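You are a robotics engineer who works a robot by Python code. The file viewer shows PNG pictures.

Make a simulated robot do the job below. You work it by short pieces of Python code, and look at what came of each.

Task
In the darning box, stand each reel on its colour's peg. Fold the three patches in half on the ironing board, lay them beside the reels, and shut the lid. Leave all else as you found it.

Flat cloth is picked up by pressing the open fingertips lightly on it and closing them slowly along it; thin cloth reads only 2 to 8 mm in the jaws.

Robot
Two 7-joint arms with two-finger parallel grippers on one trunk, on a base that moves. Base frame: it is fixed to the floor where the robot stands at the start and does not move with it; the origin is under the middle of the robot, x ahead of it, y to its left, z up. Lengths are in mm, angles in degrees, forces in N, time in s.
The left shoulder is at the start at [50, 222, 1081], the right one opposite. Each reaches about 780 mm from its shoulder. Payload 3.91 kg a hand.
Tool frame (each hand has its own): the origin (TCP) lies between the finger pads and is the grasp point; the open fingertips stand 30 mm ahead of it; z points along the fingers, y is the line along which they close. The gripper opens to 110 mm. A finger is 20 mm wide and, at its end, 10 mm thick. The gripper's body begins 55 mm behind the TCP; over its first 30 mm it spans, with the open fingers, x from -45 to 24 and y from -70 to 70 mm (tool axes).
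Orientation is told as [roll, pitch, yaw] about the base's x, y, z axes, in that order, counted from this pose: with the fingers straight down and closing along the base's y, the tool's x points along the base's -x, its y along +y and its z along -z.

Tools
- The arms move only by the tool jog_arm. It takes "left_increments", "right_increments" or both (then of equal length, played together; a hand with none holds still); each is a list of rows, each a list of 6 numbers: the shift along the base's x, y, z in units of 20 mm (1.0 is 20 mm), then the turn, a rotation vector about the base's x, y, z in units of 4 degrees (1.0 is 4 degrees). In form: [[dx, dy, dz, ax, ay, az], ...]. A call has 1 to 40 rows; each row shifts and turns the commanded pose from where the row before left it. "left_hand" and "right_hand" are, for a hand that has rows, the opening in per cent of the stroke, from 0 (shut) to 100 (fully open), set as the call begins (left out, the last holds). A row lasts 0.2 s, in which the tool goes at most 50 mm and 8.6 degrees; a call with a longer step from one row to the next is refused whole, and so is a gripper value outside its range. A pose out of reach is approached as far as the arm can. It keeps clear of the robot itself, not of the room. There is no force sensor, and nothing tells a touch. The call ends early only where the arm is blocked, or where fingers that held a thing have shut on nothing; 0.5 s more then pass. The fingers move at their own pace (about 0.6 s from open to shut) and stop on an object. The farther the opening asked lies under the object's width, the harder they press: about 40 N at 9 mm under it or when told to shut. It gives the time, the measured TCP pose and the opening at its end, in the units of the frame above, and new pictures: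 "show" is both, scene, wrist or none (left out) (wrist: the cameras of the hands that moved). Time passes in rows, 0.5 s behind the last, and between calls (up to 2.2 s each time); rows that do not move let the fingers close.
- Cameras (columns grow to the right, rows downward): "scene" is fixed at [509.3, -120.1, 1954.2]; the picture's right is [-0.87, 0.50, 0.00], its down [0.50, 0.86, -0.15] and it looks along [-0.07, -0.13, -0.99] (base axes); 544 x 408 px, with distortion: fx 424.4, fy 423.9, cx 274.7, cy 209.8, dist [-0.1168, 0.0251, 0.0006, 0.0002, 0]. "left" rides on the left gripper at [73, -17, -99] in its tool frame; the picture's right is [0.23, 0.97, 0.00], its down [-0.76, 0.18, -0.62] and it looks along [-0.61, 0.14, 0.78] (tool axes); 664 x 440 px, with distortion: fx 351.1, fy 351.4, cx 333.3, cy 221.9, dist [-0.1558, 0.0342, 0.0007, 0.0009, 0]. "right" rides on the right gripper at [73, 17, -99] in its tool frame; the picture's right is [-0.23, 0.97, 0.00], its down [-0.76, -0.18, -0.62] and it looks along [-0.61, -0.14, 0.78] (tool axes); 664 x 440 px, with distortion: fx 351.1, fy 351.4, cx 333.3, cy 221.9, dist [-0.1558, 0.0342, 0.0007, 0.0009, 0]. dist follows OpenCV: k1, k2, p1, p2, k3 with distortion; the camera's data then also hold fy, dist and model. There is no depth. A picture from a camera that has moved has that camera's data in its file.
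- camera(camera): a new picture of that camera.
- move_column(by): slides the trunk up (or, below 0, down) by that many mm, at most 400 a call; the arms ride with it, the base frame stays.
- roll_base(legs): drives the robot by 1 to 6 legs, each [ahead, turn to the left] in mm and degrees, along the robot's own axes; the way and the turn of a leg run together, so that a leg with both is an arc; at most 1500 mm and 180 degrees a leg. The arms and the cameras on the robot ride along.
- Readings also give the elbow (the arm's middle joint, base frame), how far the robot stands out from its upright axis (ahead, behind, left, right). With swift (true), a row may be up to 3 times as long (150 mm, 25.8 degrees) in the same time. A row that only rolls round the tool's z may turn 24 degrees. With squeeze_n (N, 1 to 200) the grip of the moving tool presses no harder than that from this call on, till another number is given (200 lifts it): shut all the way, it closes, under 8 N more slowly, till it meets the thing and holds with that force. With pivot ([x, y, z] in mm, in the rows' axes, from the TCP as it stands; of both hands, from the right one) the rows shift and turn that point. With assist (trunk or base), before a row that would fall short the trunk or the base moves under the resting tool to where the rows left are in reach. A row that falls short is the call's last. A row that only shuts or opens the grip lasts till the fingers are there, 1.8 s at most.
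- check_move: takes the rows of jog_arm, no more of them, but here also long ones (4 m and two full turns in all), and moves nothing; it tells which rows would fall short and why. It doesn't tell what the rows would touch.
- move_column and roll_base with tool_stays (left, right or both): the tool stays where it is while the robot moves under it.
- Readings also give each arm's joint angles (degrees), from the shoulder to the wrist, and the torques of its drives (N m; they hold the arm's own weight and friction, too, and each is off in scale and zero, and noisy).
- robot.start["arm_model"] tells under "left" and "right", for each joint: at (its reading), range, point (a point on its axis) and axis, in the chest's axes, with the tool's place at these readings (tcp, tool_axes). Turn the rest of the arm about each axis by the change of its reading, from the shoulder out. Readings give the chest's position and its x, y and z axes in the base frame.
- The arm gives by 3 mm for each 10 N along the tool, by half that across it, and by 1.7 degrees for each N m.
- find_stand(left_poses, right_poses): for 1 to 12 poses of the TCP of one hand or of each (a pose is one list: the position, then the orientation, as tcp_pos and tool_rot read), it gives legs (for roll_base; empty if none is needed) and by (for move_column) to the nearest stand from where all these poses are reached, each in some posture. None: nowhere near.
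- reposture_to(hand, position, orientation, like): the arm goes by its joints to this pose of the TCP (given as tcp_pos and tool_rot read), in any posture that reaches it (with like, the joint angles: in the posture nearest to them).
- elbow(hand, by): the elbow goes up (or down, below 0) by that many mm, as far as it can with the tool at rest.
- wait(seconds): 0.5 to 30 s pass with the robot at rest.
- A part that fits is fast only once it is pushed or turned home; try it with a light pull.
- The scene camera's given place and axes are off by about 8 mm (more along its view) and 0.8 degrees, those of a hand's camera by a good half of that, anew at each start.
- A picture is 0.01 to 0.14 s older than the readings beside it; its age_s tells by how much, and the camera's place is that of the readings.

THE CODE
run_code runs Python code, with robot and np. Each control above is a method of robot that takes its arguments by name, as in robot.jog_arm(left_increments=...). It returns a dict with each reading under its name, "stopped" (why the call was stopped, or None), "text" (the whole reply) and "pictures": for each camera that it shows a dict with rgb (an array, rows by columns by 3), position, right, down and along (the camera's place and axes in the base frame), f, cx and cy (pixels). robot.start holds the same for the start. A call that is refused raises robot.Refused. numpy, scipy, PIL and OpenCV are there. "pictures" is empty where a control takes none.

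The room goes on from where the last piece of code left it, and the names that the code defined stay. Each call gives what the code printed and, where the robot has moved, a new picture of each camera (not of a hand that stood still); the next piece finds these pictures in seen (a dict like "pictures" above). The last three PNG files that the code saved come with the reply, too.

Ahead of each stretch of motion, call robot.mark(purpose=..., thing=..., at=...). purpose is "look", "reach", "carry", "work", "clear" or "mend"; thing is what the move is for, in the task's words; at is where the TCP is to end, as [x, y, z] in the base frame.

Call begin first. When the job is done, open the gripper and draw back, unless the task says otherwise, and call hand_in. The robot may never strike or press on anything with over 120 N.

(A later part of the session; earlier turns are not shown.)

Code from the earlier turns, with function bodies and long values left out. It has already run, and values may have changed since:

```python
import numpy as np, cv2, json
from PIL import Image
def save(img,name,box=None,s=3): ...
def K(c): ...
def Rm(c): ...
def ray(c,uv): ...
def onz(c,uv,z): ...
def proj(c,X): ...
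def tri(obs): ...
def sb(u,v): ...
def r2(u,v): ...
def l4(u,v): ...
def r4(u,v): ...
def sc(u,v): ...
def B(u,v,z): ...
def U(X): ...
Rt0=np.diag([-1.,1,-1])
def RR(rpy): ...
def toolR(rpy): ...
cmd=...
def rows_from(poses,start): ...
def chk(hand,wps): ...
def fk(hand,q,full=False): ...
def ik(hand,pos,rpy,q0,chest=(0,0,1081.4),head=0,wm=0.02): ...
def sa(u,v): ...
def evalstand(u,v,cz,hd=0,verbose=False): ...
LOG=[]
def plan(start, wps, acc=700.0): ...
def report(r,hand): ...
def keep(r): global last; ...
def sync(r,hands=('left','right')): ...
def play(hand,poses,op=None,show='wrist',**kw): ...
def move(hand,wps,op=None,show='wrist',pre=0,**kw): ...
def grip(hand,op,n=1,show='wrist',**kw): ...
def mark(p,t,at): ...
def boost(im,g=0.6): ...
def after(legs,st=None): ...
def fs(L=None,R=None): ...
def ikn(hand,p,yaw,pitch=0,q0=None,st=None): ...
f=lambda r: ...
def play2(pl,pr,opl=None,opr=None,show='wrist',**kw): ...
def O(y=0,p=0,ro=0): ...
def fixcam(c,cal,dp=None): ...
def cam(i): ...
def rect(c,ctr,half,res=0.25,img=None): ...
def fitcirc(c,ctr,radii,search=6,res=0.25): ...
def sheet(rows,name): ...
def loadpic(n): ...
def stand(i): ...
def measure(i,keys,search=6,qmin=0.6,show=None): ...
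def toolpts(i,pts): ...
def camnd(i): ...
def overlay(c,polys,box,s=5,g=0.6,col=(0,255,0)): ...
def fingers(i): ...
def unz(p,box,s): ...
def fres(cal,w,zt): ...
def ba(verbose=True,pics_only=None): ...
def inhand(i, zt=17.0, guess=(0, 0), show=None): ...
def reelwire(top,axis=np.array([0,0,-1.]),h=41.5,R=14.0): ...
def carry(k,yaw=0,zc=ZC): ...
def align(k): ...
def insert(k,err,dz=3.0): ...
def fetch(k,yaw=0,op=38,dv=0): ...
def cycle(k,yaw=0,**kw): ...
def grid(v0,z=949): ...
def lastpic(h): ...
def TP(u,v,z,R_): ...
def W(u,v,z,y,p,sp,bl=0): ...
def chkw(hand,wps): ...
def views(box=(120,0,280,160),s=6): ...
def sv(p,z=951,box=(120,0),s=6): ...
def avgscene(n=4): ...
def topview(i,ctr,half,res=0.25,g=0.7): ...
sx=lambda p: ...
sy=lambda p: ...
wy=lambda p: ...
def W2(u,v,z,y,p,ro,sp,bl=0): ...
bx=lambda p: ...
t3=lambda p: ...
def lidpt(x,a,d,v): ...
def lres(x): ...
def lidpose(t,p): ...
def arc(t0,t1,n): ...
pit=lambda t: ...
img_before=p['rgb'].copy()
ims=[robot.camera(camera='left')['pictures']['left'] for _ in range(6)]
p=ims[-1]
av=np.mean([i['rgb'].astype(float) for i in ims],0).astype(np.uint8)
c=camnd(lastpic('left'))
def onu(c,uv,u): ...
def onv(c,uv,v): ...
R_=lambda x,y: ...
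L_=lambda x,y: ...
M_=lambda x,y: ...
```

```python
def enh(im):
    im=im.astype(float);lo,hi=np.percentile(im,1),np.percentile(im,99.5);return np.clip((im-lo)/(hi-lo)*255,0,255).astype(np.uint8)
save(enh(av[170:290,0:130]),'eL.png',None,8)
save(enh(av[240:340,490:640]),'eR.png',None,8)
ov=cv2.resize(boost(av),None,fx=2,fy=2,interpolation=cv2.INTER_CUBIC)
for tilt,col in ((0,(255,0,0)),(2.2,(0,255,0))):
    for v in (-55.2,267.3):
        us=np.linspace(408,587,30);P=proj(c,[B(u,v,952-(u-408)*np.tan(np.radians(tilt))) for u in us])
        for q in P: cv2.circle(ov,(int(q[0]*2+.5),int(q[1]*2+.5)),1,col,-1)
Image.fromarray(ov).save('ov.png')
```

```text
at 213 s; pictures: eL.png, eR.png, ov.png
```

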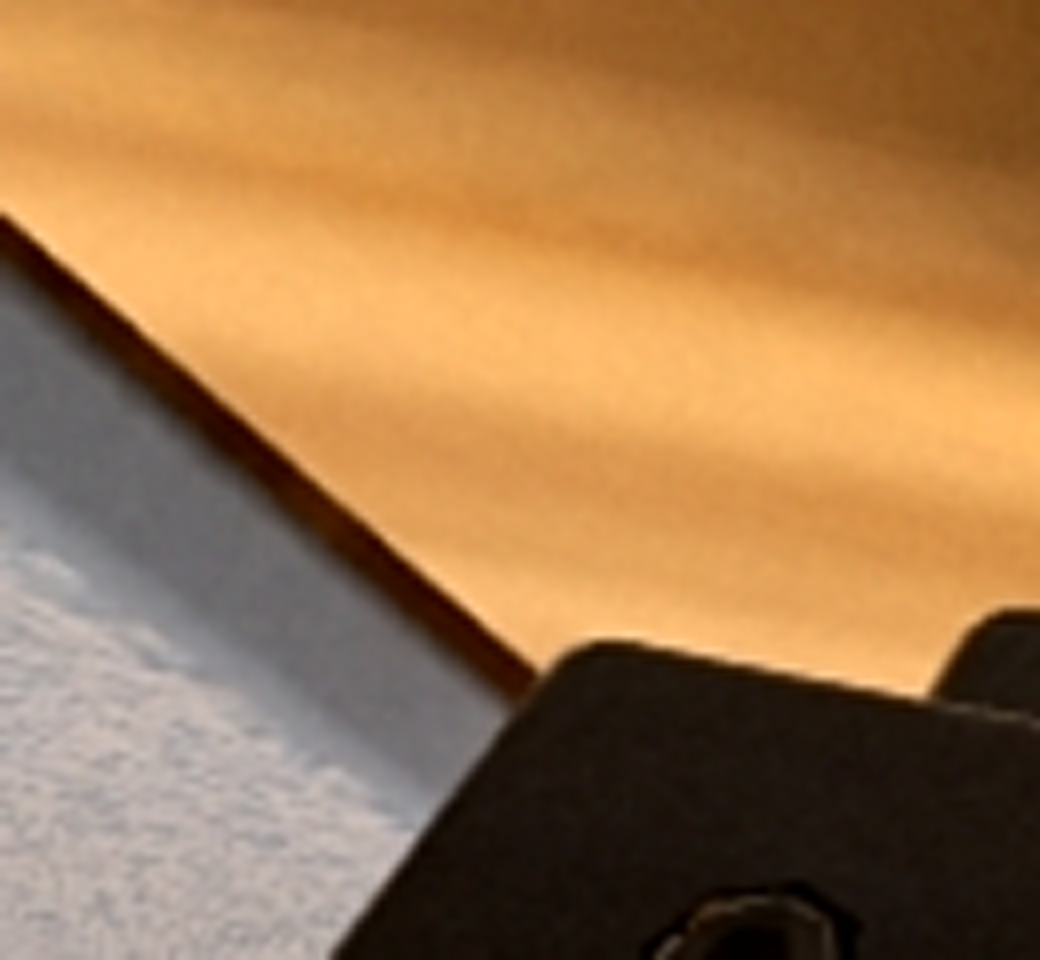

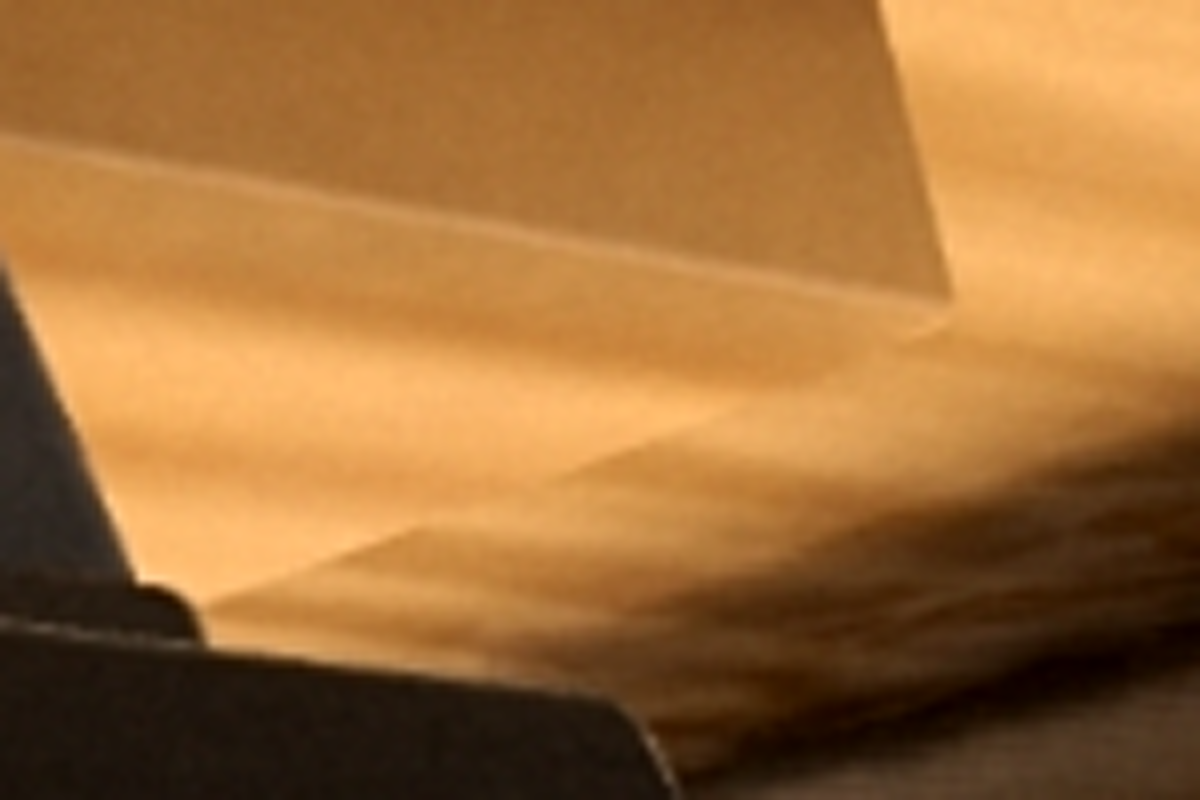

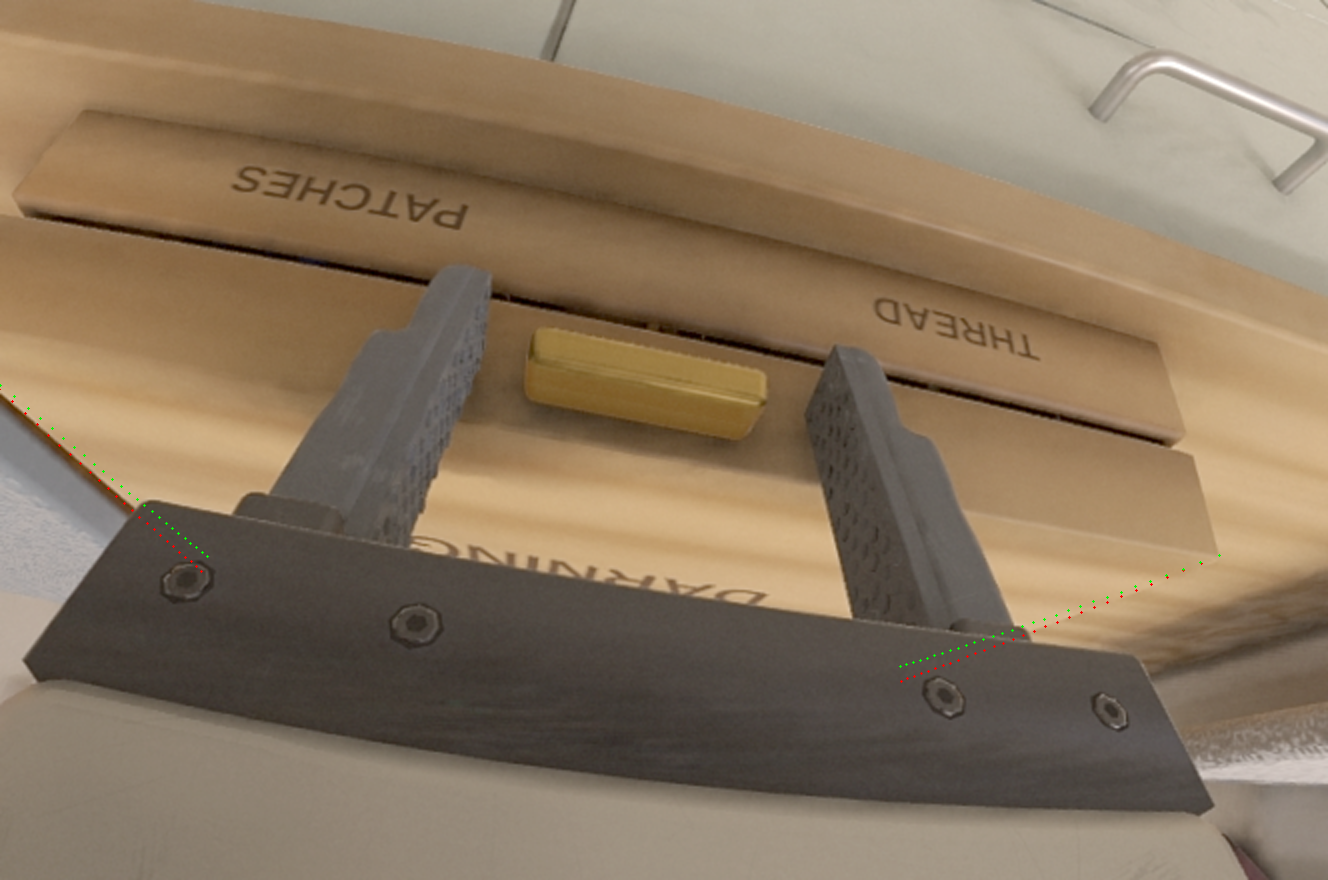

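```python
E1=lambda x,y:((x+.5)/8-.5,170+(y+.5)/8-.5);E2=lambda x,y:(490+(x+.5)/8-.5,240+(y+.5)/8-.5)
for pts,v in (([E1(2,215),E1(270,445),E1(535,672)],-55.2),([E2(920,336),E2(660,438),E2(420,528),E2(210,607)],267.5)):
    Q=np.array([onv(c,q,v) for q in pts]);print(np.round(Q,1),'tilt',np.degrees(np.arctan(-np.polyfit(Q[:,0],Q[:,2],1)[0])))
wp=[W(350,130,1000,0,-15,200,30),W(350,200,1050,0,-10,250)]
print(chkw('left',wp))
```

```text
[[440.1 -55.2 952.6]
 [473.7 -55.2 951.8]
 [518.8 -55.2 950.9]] tilt 1.186832962625304
[[411.7 267.5 952.9]
 [435.8 267.5 952.5]
 [462.3 267.5 952. ]
 [489.9 267.5 951.6]] tilt 0.9792734506055029
every row is in reach
at 213 s; pictures: scene
```

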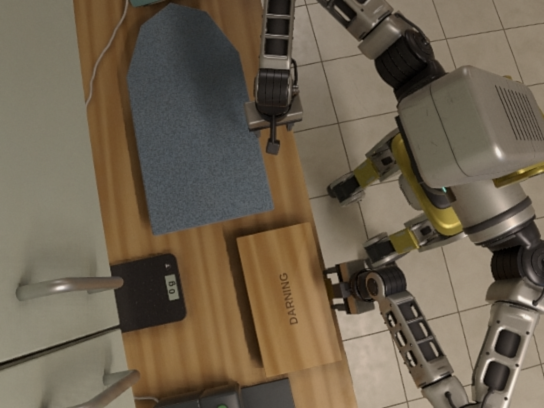

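```python
r=robot.wait(seconds=2)
ims2=[robot.camera(camera='left')['pictures']['left'] for _ in range(6)]
av2=np.mean([i['rgb'].astype(float) for i in ims2],0).astype(np.uint8)
def shift(a,b,box):
    f=lambda im:cv2.cvtColor(im,cv2.COLOR_RGB2GRAY)[box[1]:box[3],box[0]:box[2]].astype(np.float32)
    M=np.eye(2,3,dtype=np.float32);_,M=cv2.findTransformECC(f(a),f(b),M,cv2.MOTION_TRANSLATION,(3,100,1e-6),None,3);return np.round(M[:,2],2)
for n,a,b in (('release',img_before,av),('wait',av,av2)):
    print(n,'catch',shift(a,b,(280,168,370,222)),'PATCHES',shift(a,b,(105,72,245,112)),'THREAD',shift(a,b,(430,140,530,185)))
```

```text
release catch [-2. -0.] PATCHES [-2.6 -0. ] THREAD [-2.4 -0.1]
wait catch [4.1 0. ] PATCHES [ 0.7 -0.6] THREAD [ 1.  -0.5]
at 215 s; pictures: scene
```

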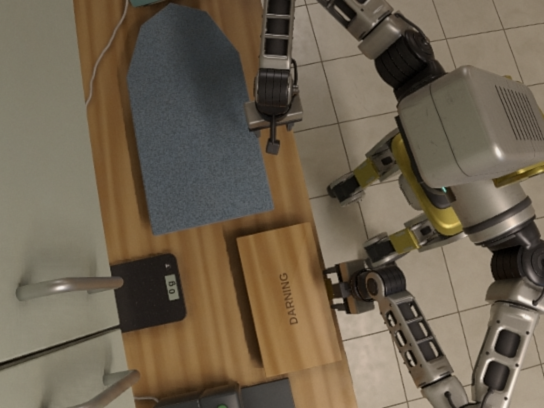

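```python
ims3=[robot.camera(camera='left')['pictures']['left'] for _ in range(6)]
av3=np.mean([i['rgb'].astype(float) for i in ims3],0).astype(np.uint8)
save(np.hstack([boost(a)[165:290,560:620] for a in (img_before,av,av3)]),'cmp.png',None,7)
save(np.vstack([boost(a)[150:230,250:400] for a in (img_before,av,av3)]),'cmp2.png',None,4)
save(av3,'now.png',None,2)
```

```text
at 215 s; pictures: cmp.png, cmp2.png, now.png
```

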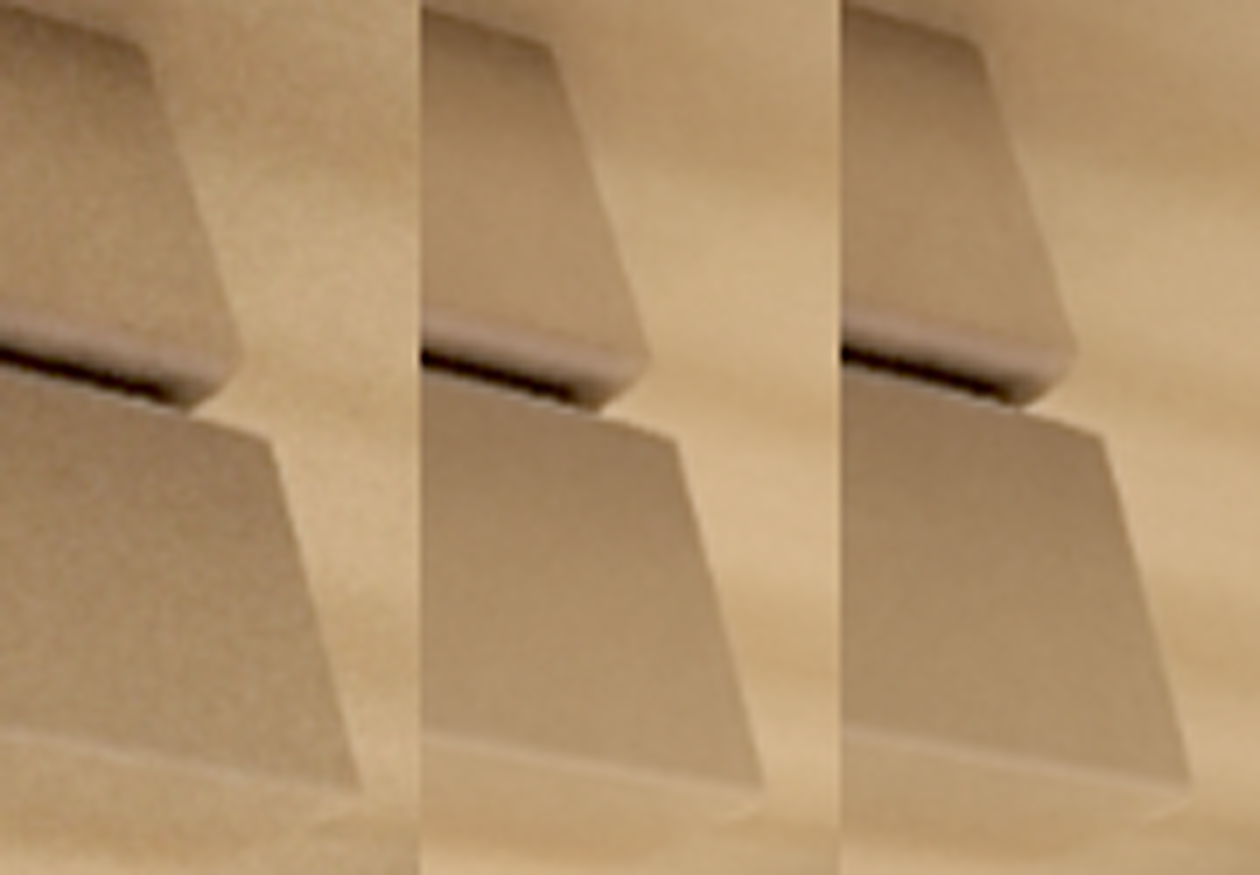

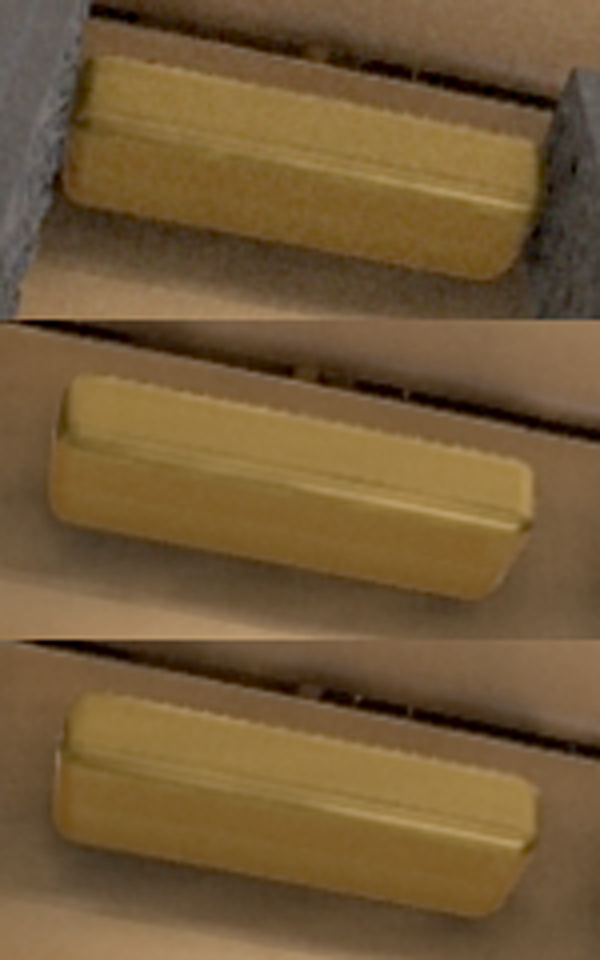

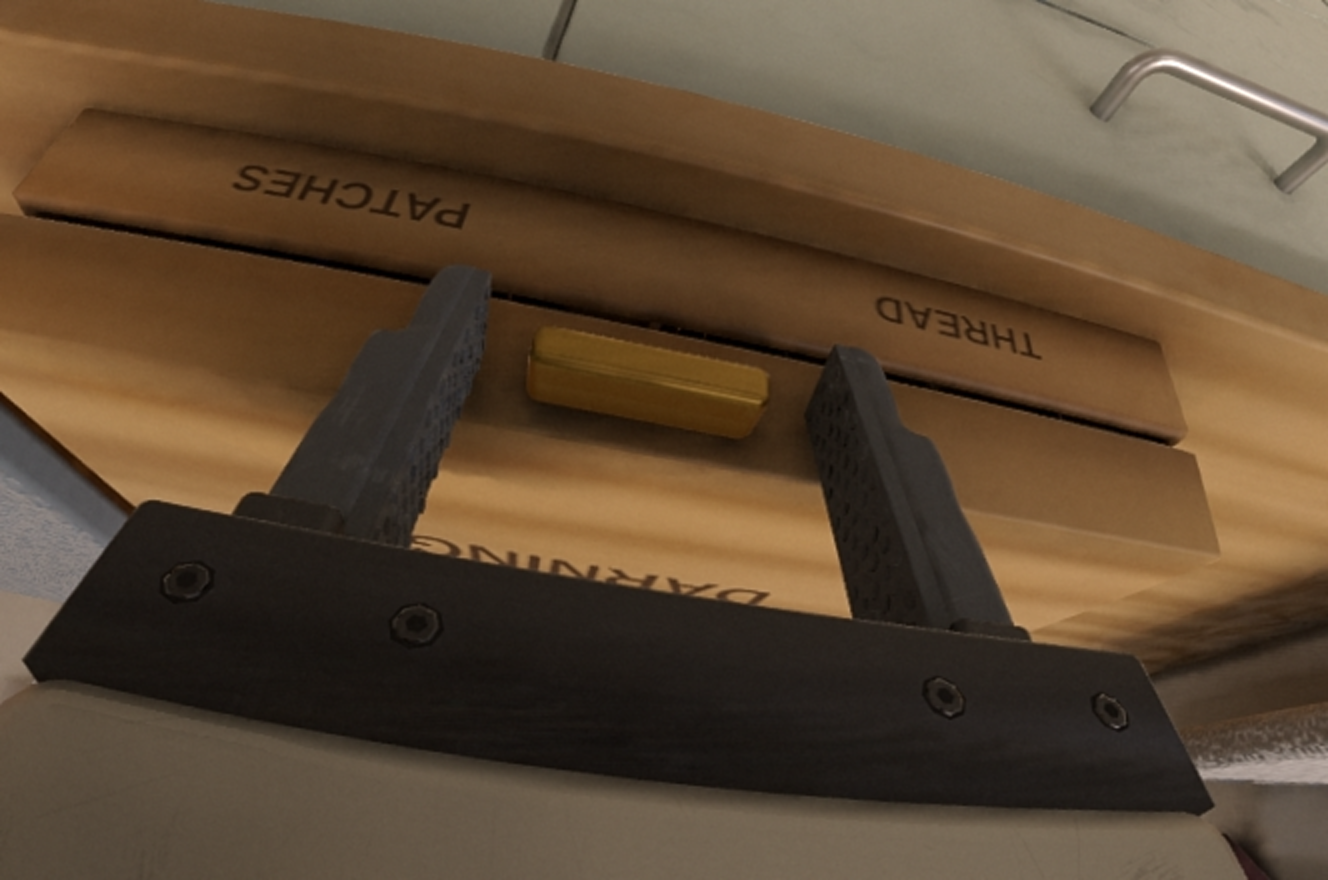

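```python
wp=[W(395.6,106.4,965,0,-22,120,10),W(430,106.4,965,0,-22,120,8),W(430,106.4,947.5,0,-22,35)]
print(chkw('left',wp))
P=plan(cmd['left'],wp)
print([np.round(U(q+30*(R@Rt0[:,2] if isinstance(R,np.ndarray) else R.as_matrix()@Rt0[:,2])),1).tolist() for q,R in P])
mark('work','lid of the darning box',wp[-1][0])
r=play('left',P)
print(r['left_joint torques'])
c=camnd(lastpic('left'))
ims4=[robot.camera(camera='left')['pictures']['left'] for _ in range(5)]
av4=np.mean([i['rgb'].astype(float) for i in ims4],0).astype(np.uint8)
save(boost(av4),'now.png',None,2)
```

```text
every row is in reach
[[395.6, 106.4, 944.5], [399.4, 106.4, 963.5], [419.5, 106.4, 965.0], [429.9, 106.4, 958.7], [430.0, 106.4, 952.5], [430.0, 106.4, 947.5]]
left t 217.0 uvz [418.1 106.6 982. ] rot [0.0, -22.7, -17.2] open 71.8 err [-0.6  0.3  6.7] q [ 104.   40. -118.  131. -118.   65.  -95.] chest 1212.4  
[4.46, -2.58, 2.54, -0.53, 0.3, -0.56, -0.2]
at 217 s; pictures: scene, left, now.png
```

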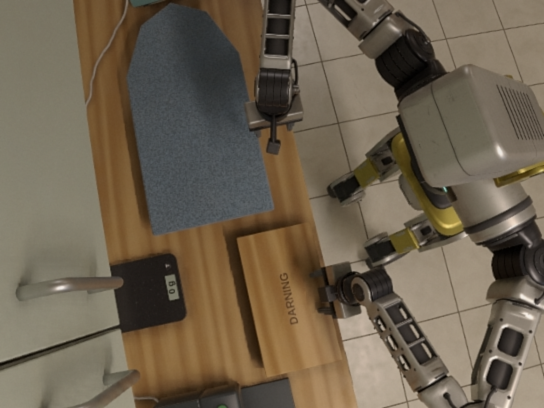

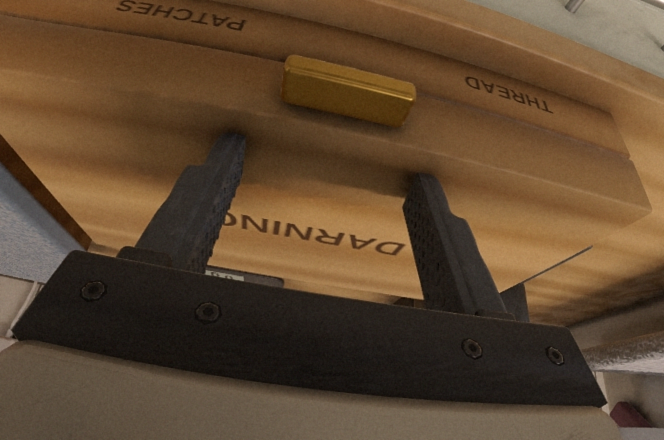

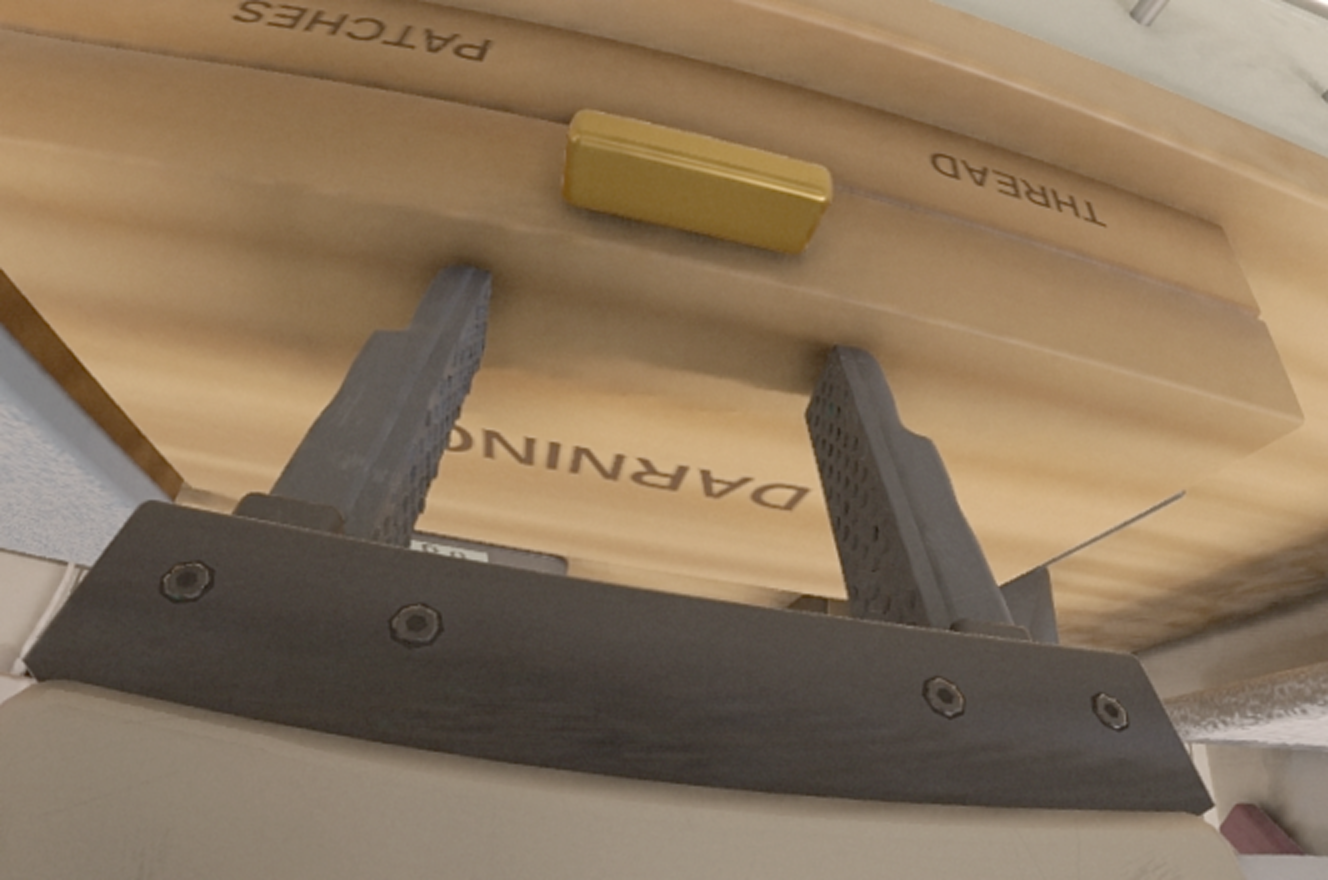

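```python
wp=[W(425,106.4,985,0,-22,160,25),W(350,190,1050,0,-18,280)]
t=chkw('left',wp);print(t)
assert 'every row' in t
mark('clear','lid of the darning box',wp[-1][0])
r=move('left',wp)
c=camnd(lastpic('left'))
ims5=[robot.camera(camera='left')['pictures']['left'] for _ in range(5)]
av5=np.mean([i['rgb'].astype(float) for i in ims5],0).astype(np.uint8)
save(boost(av5),'now.png',None,2)
s0=LOG[0]['c']['rgb'] if 'rgb' in LOG[0]['c'] else robot.start['pictures']['scene']['rgb']
s1=robot.camera(camera='scene')['pictures']['scene']['rgb']
save(np.hstack([s0,s1]),'startend.png',None,1.6)
```

```text
every row is in reach
Traceback (most recent call last):
  File "code89", line 5, in <module>
    r=move('left',wp)
  File "code8", line 44, in move
    return play(hand,[tuple(cmd[hand])]*pre+plan(cmd[hand],wps),op,show,**kw)
  File "code8", line 39, in play
    r=robot.jog_arm(show=show,**a,**kw)
Refused: row 3 steps farther than a row can; nothing moved
at 217 s; pictures: scene
```

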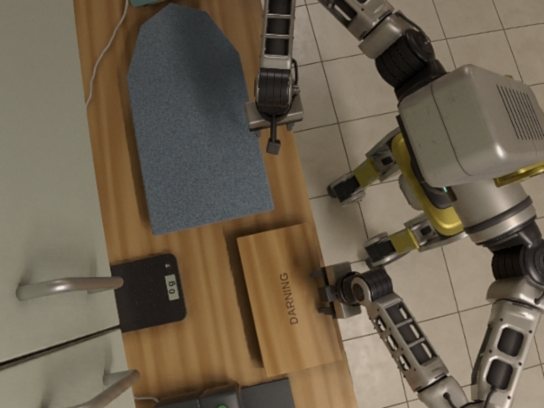

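```python
wp=[W(425,106.4,985,0,-22,160,25),W(350,190,1050,0,-18,220)]
mark('clear','lid of the darning box',wp[-1][0])
r=move('left',wp)
c=camnd(lastpic('left'))
ims5=[robot.camera(camera='left')['pictures']['left'] for _ in range(5)]
av5=np.mean([i['rgb'].astype(float) for i in ims5],0).astype(np.uint8)
save(boost(av5),'now.png',None,2)
s0=robot.start['pictures']['scene']['rgb']
s1=robot.camera(camera='scene')['pictures']['scene']['rgb']
save(np.hstack([s0,s1]),'startend.png',None,1.6)
```

```text
left t 218.7 uvz [ 340.8  190.3 1077.9] rot [-0.4, -18.0, -17.4] open 71.8 err [ 0.2  0.2 -0.6] q [ 122.   70. -112.  143.  -92.   77. -121.] chest 1212.1
at 219 s; pictures: scene, left, now.png, startend.png
```

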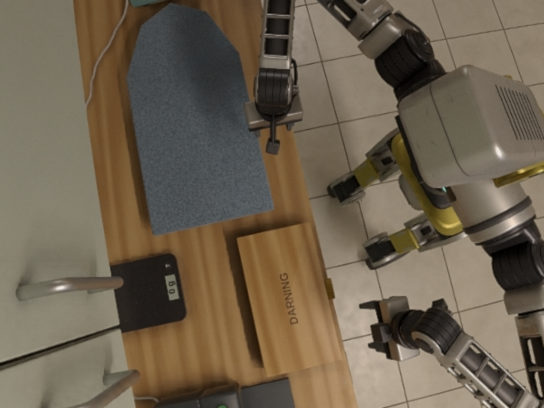

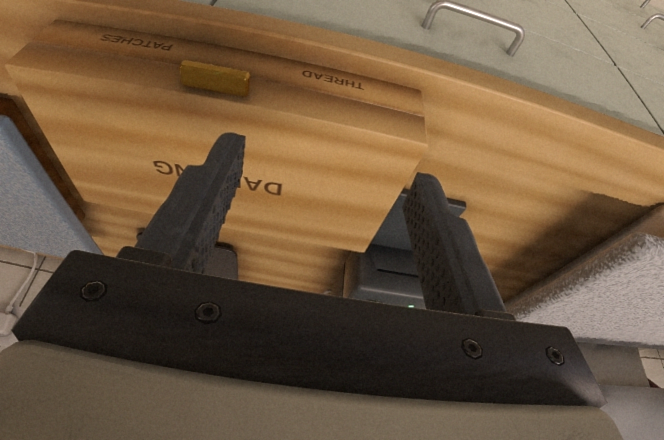

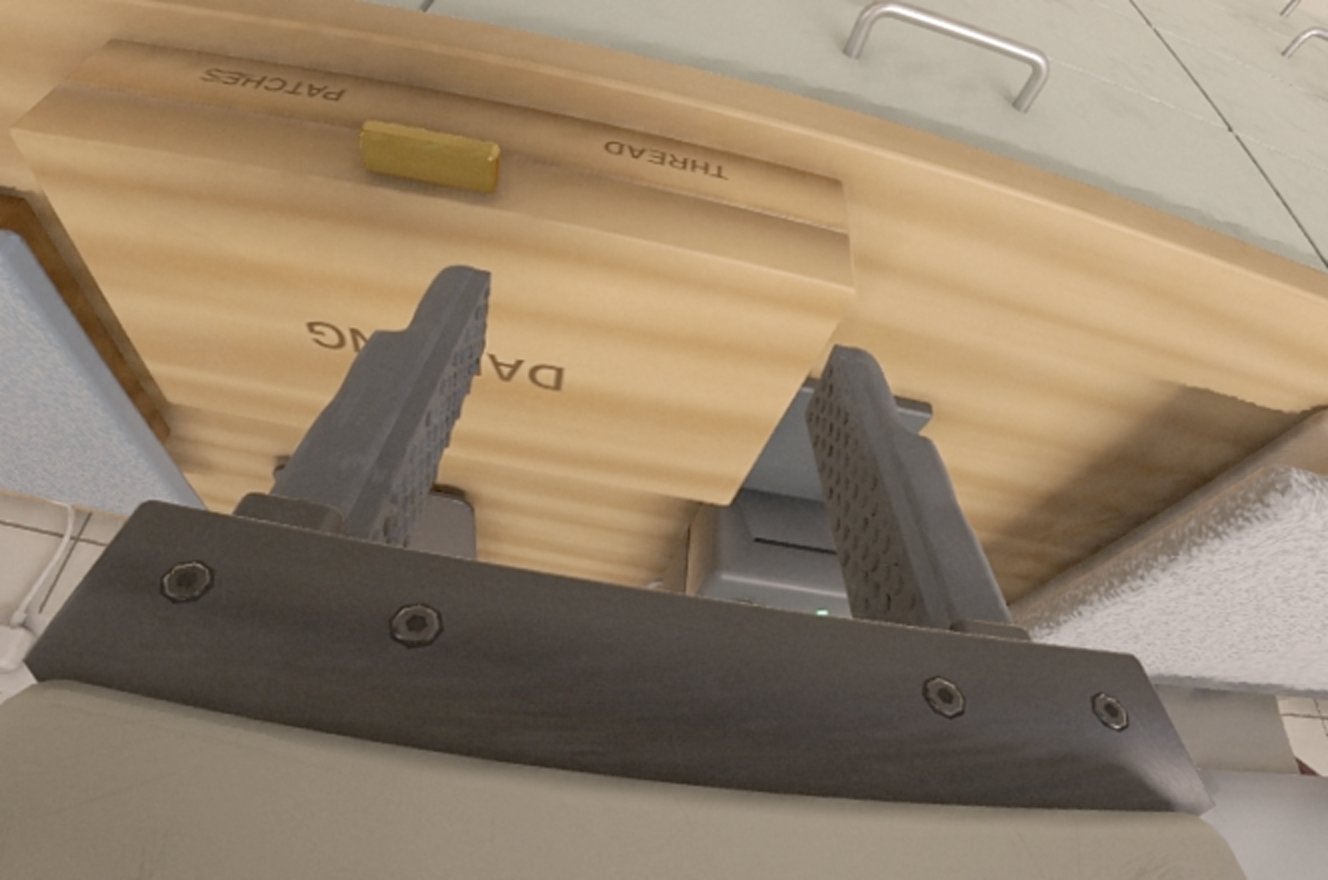

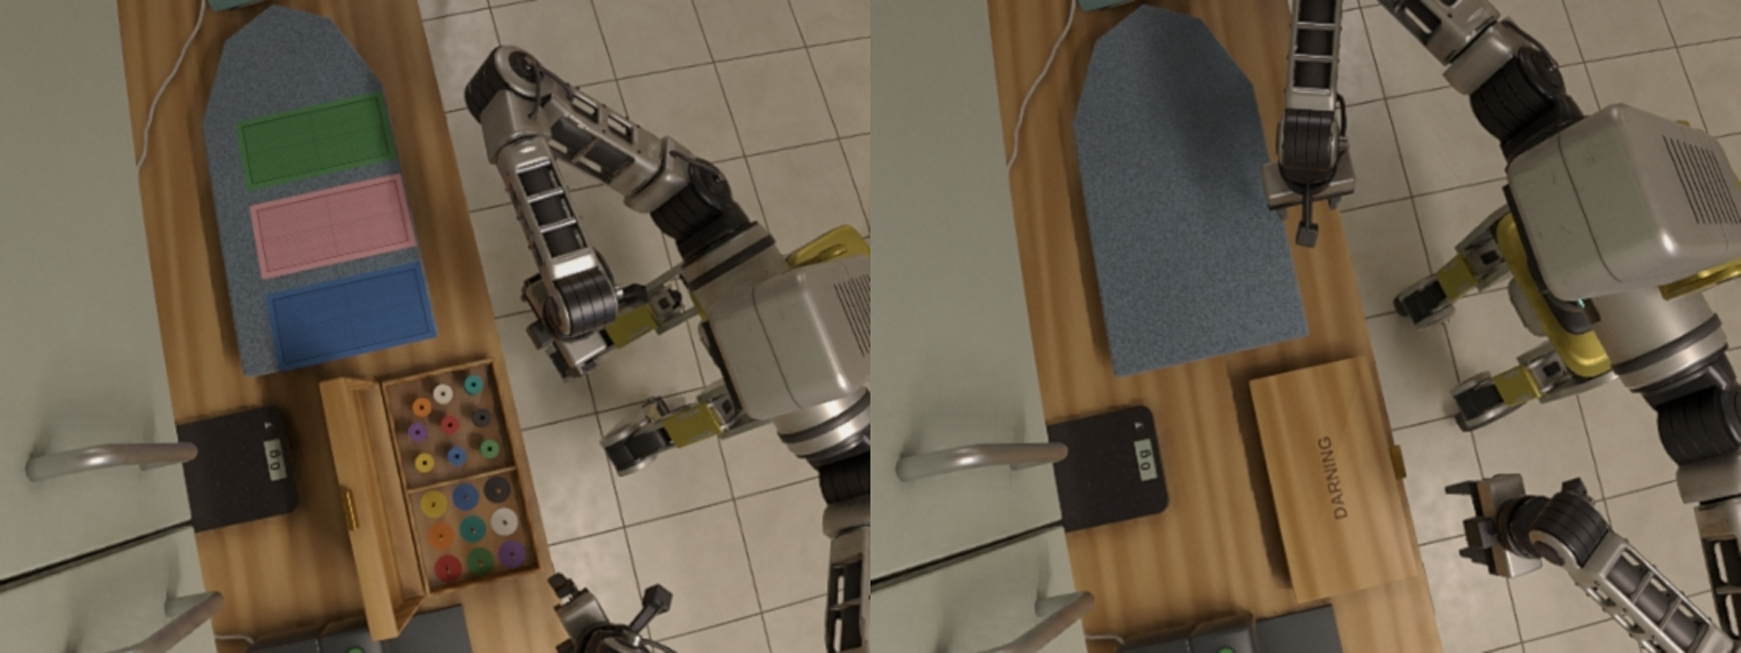

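```python
save(boost(av5),'seam.png',(370,70,450,160),10)
S=lambda x,y:(370+(x+.5)/10-.5,70+(y+.5)/10-.5)
for n,q in (('box bottom',(842/2,181/2)),('seam',(849/2,233/2)),('lid top',(854/2,290/2))):
    print(n,np.round(onu(c,q,408),1))
```

```text
box bottom [408.  269.7 879.5]
seam [408.  269.9 915.4]
lid top [408.  269.1 949.2]
at 219 s; pictures: seam.png
```

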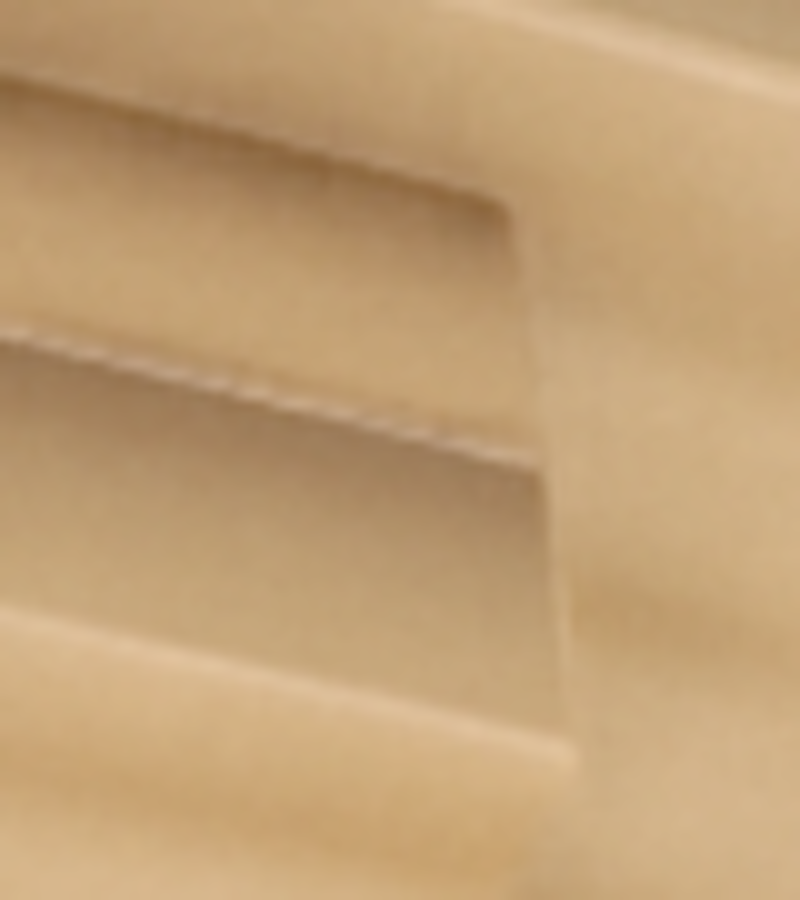

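Request:
hand_in()

```text
Handed in.
```

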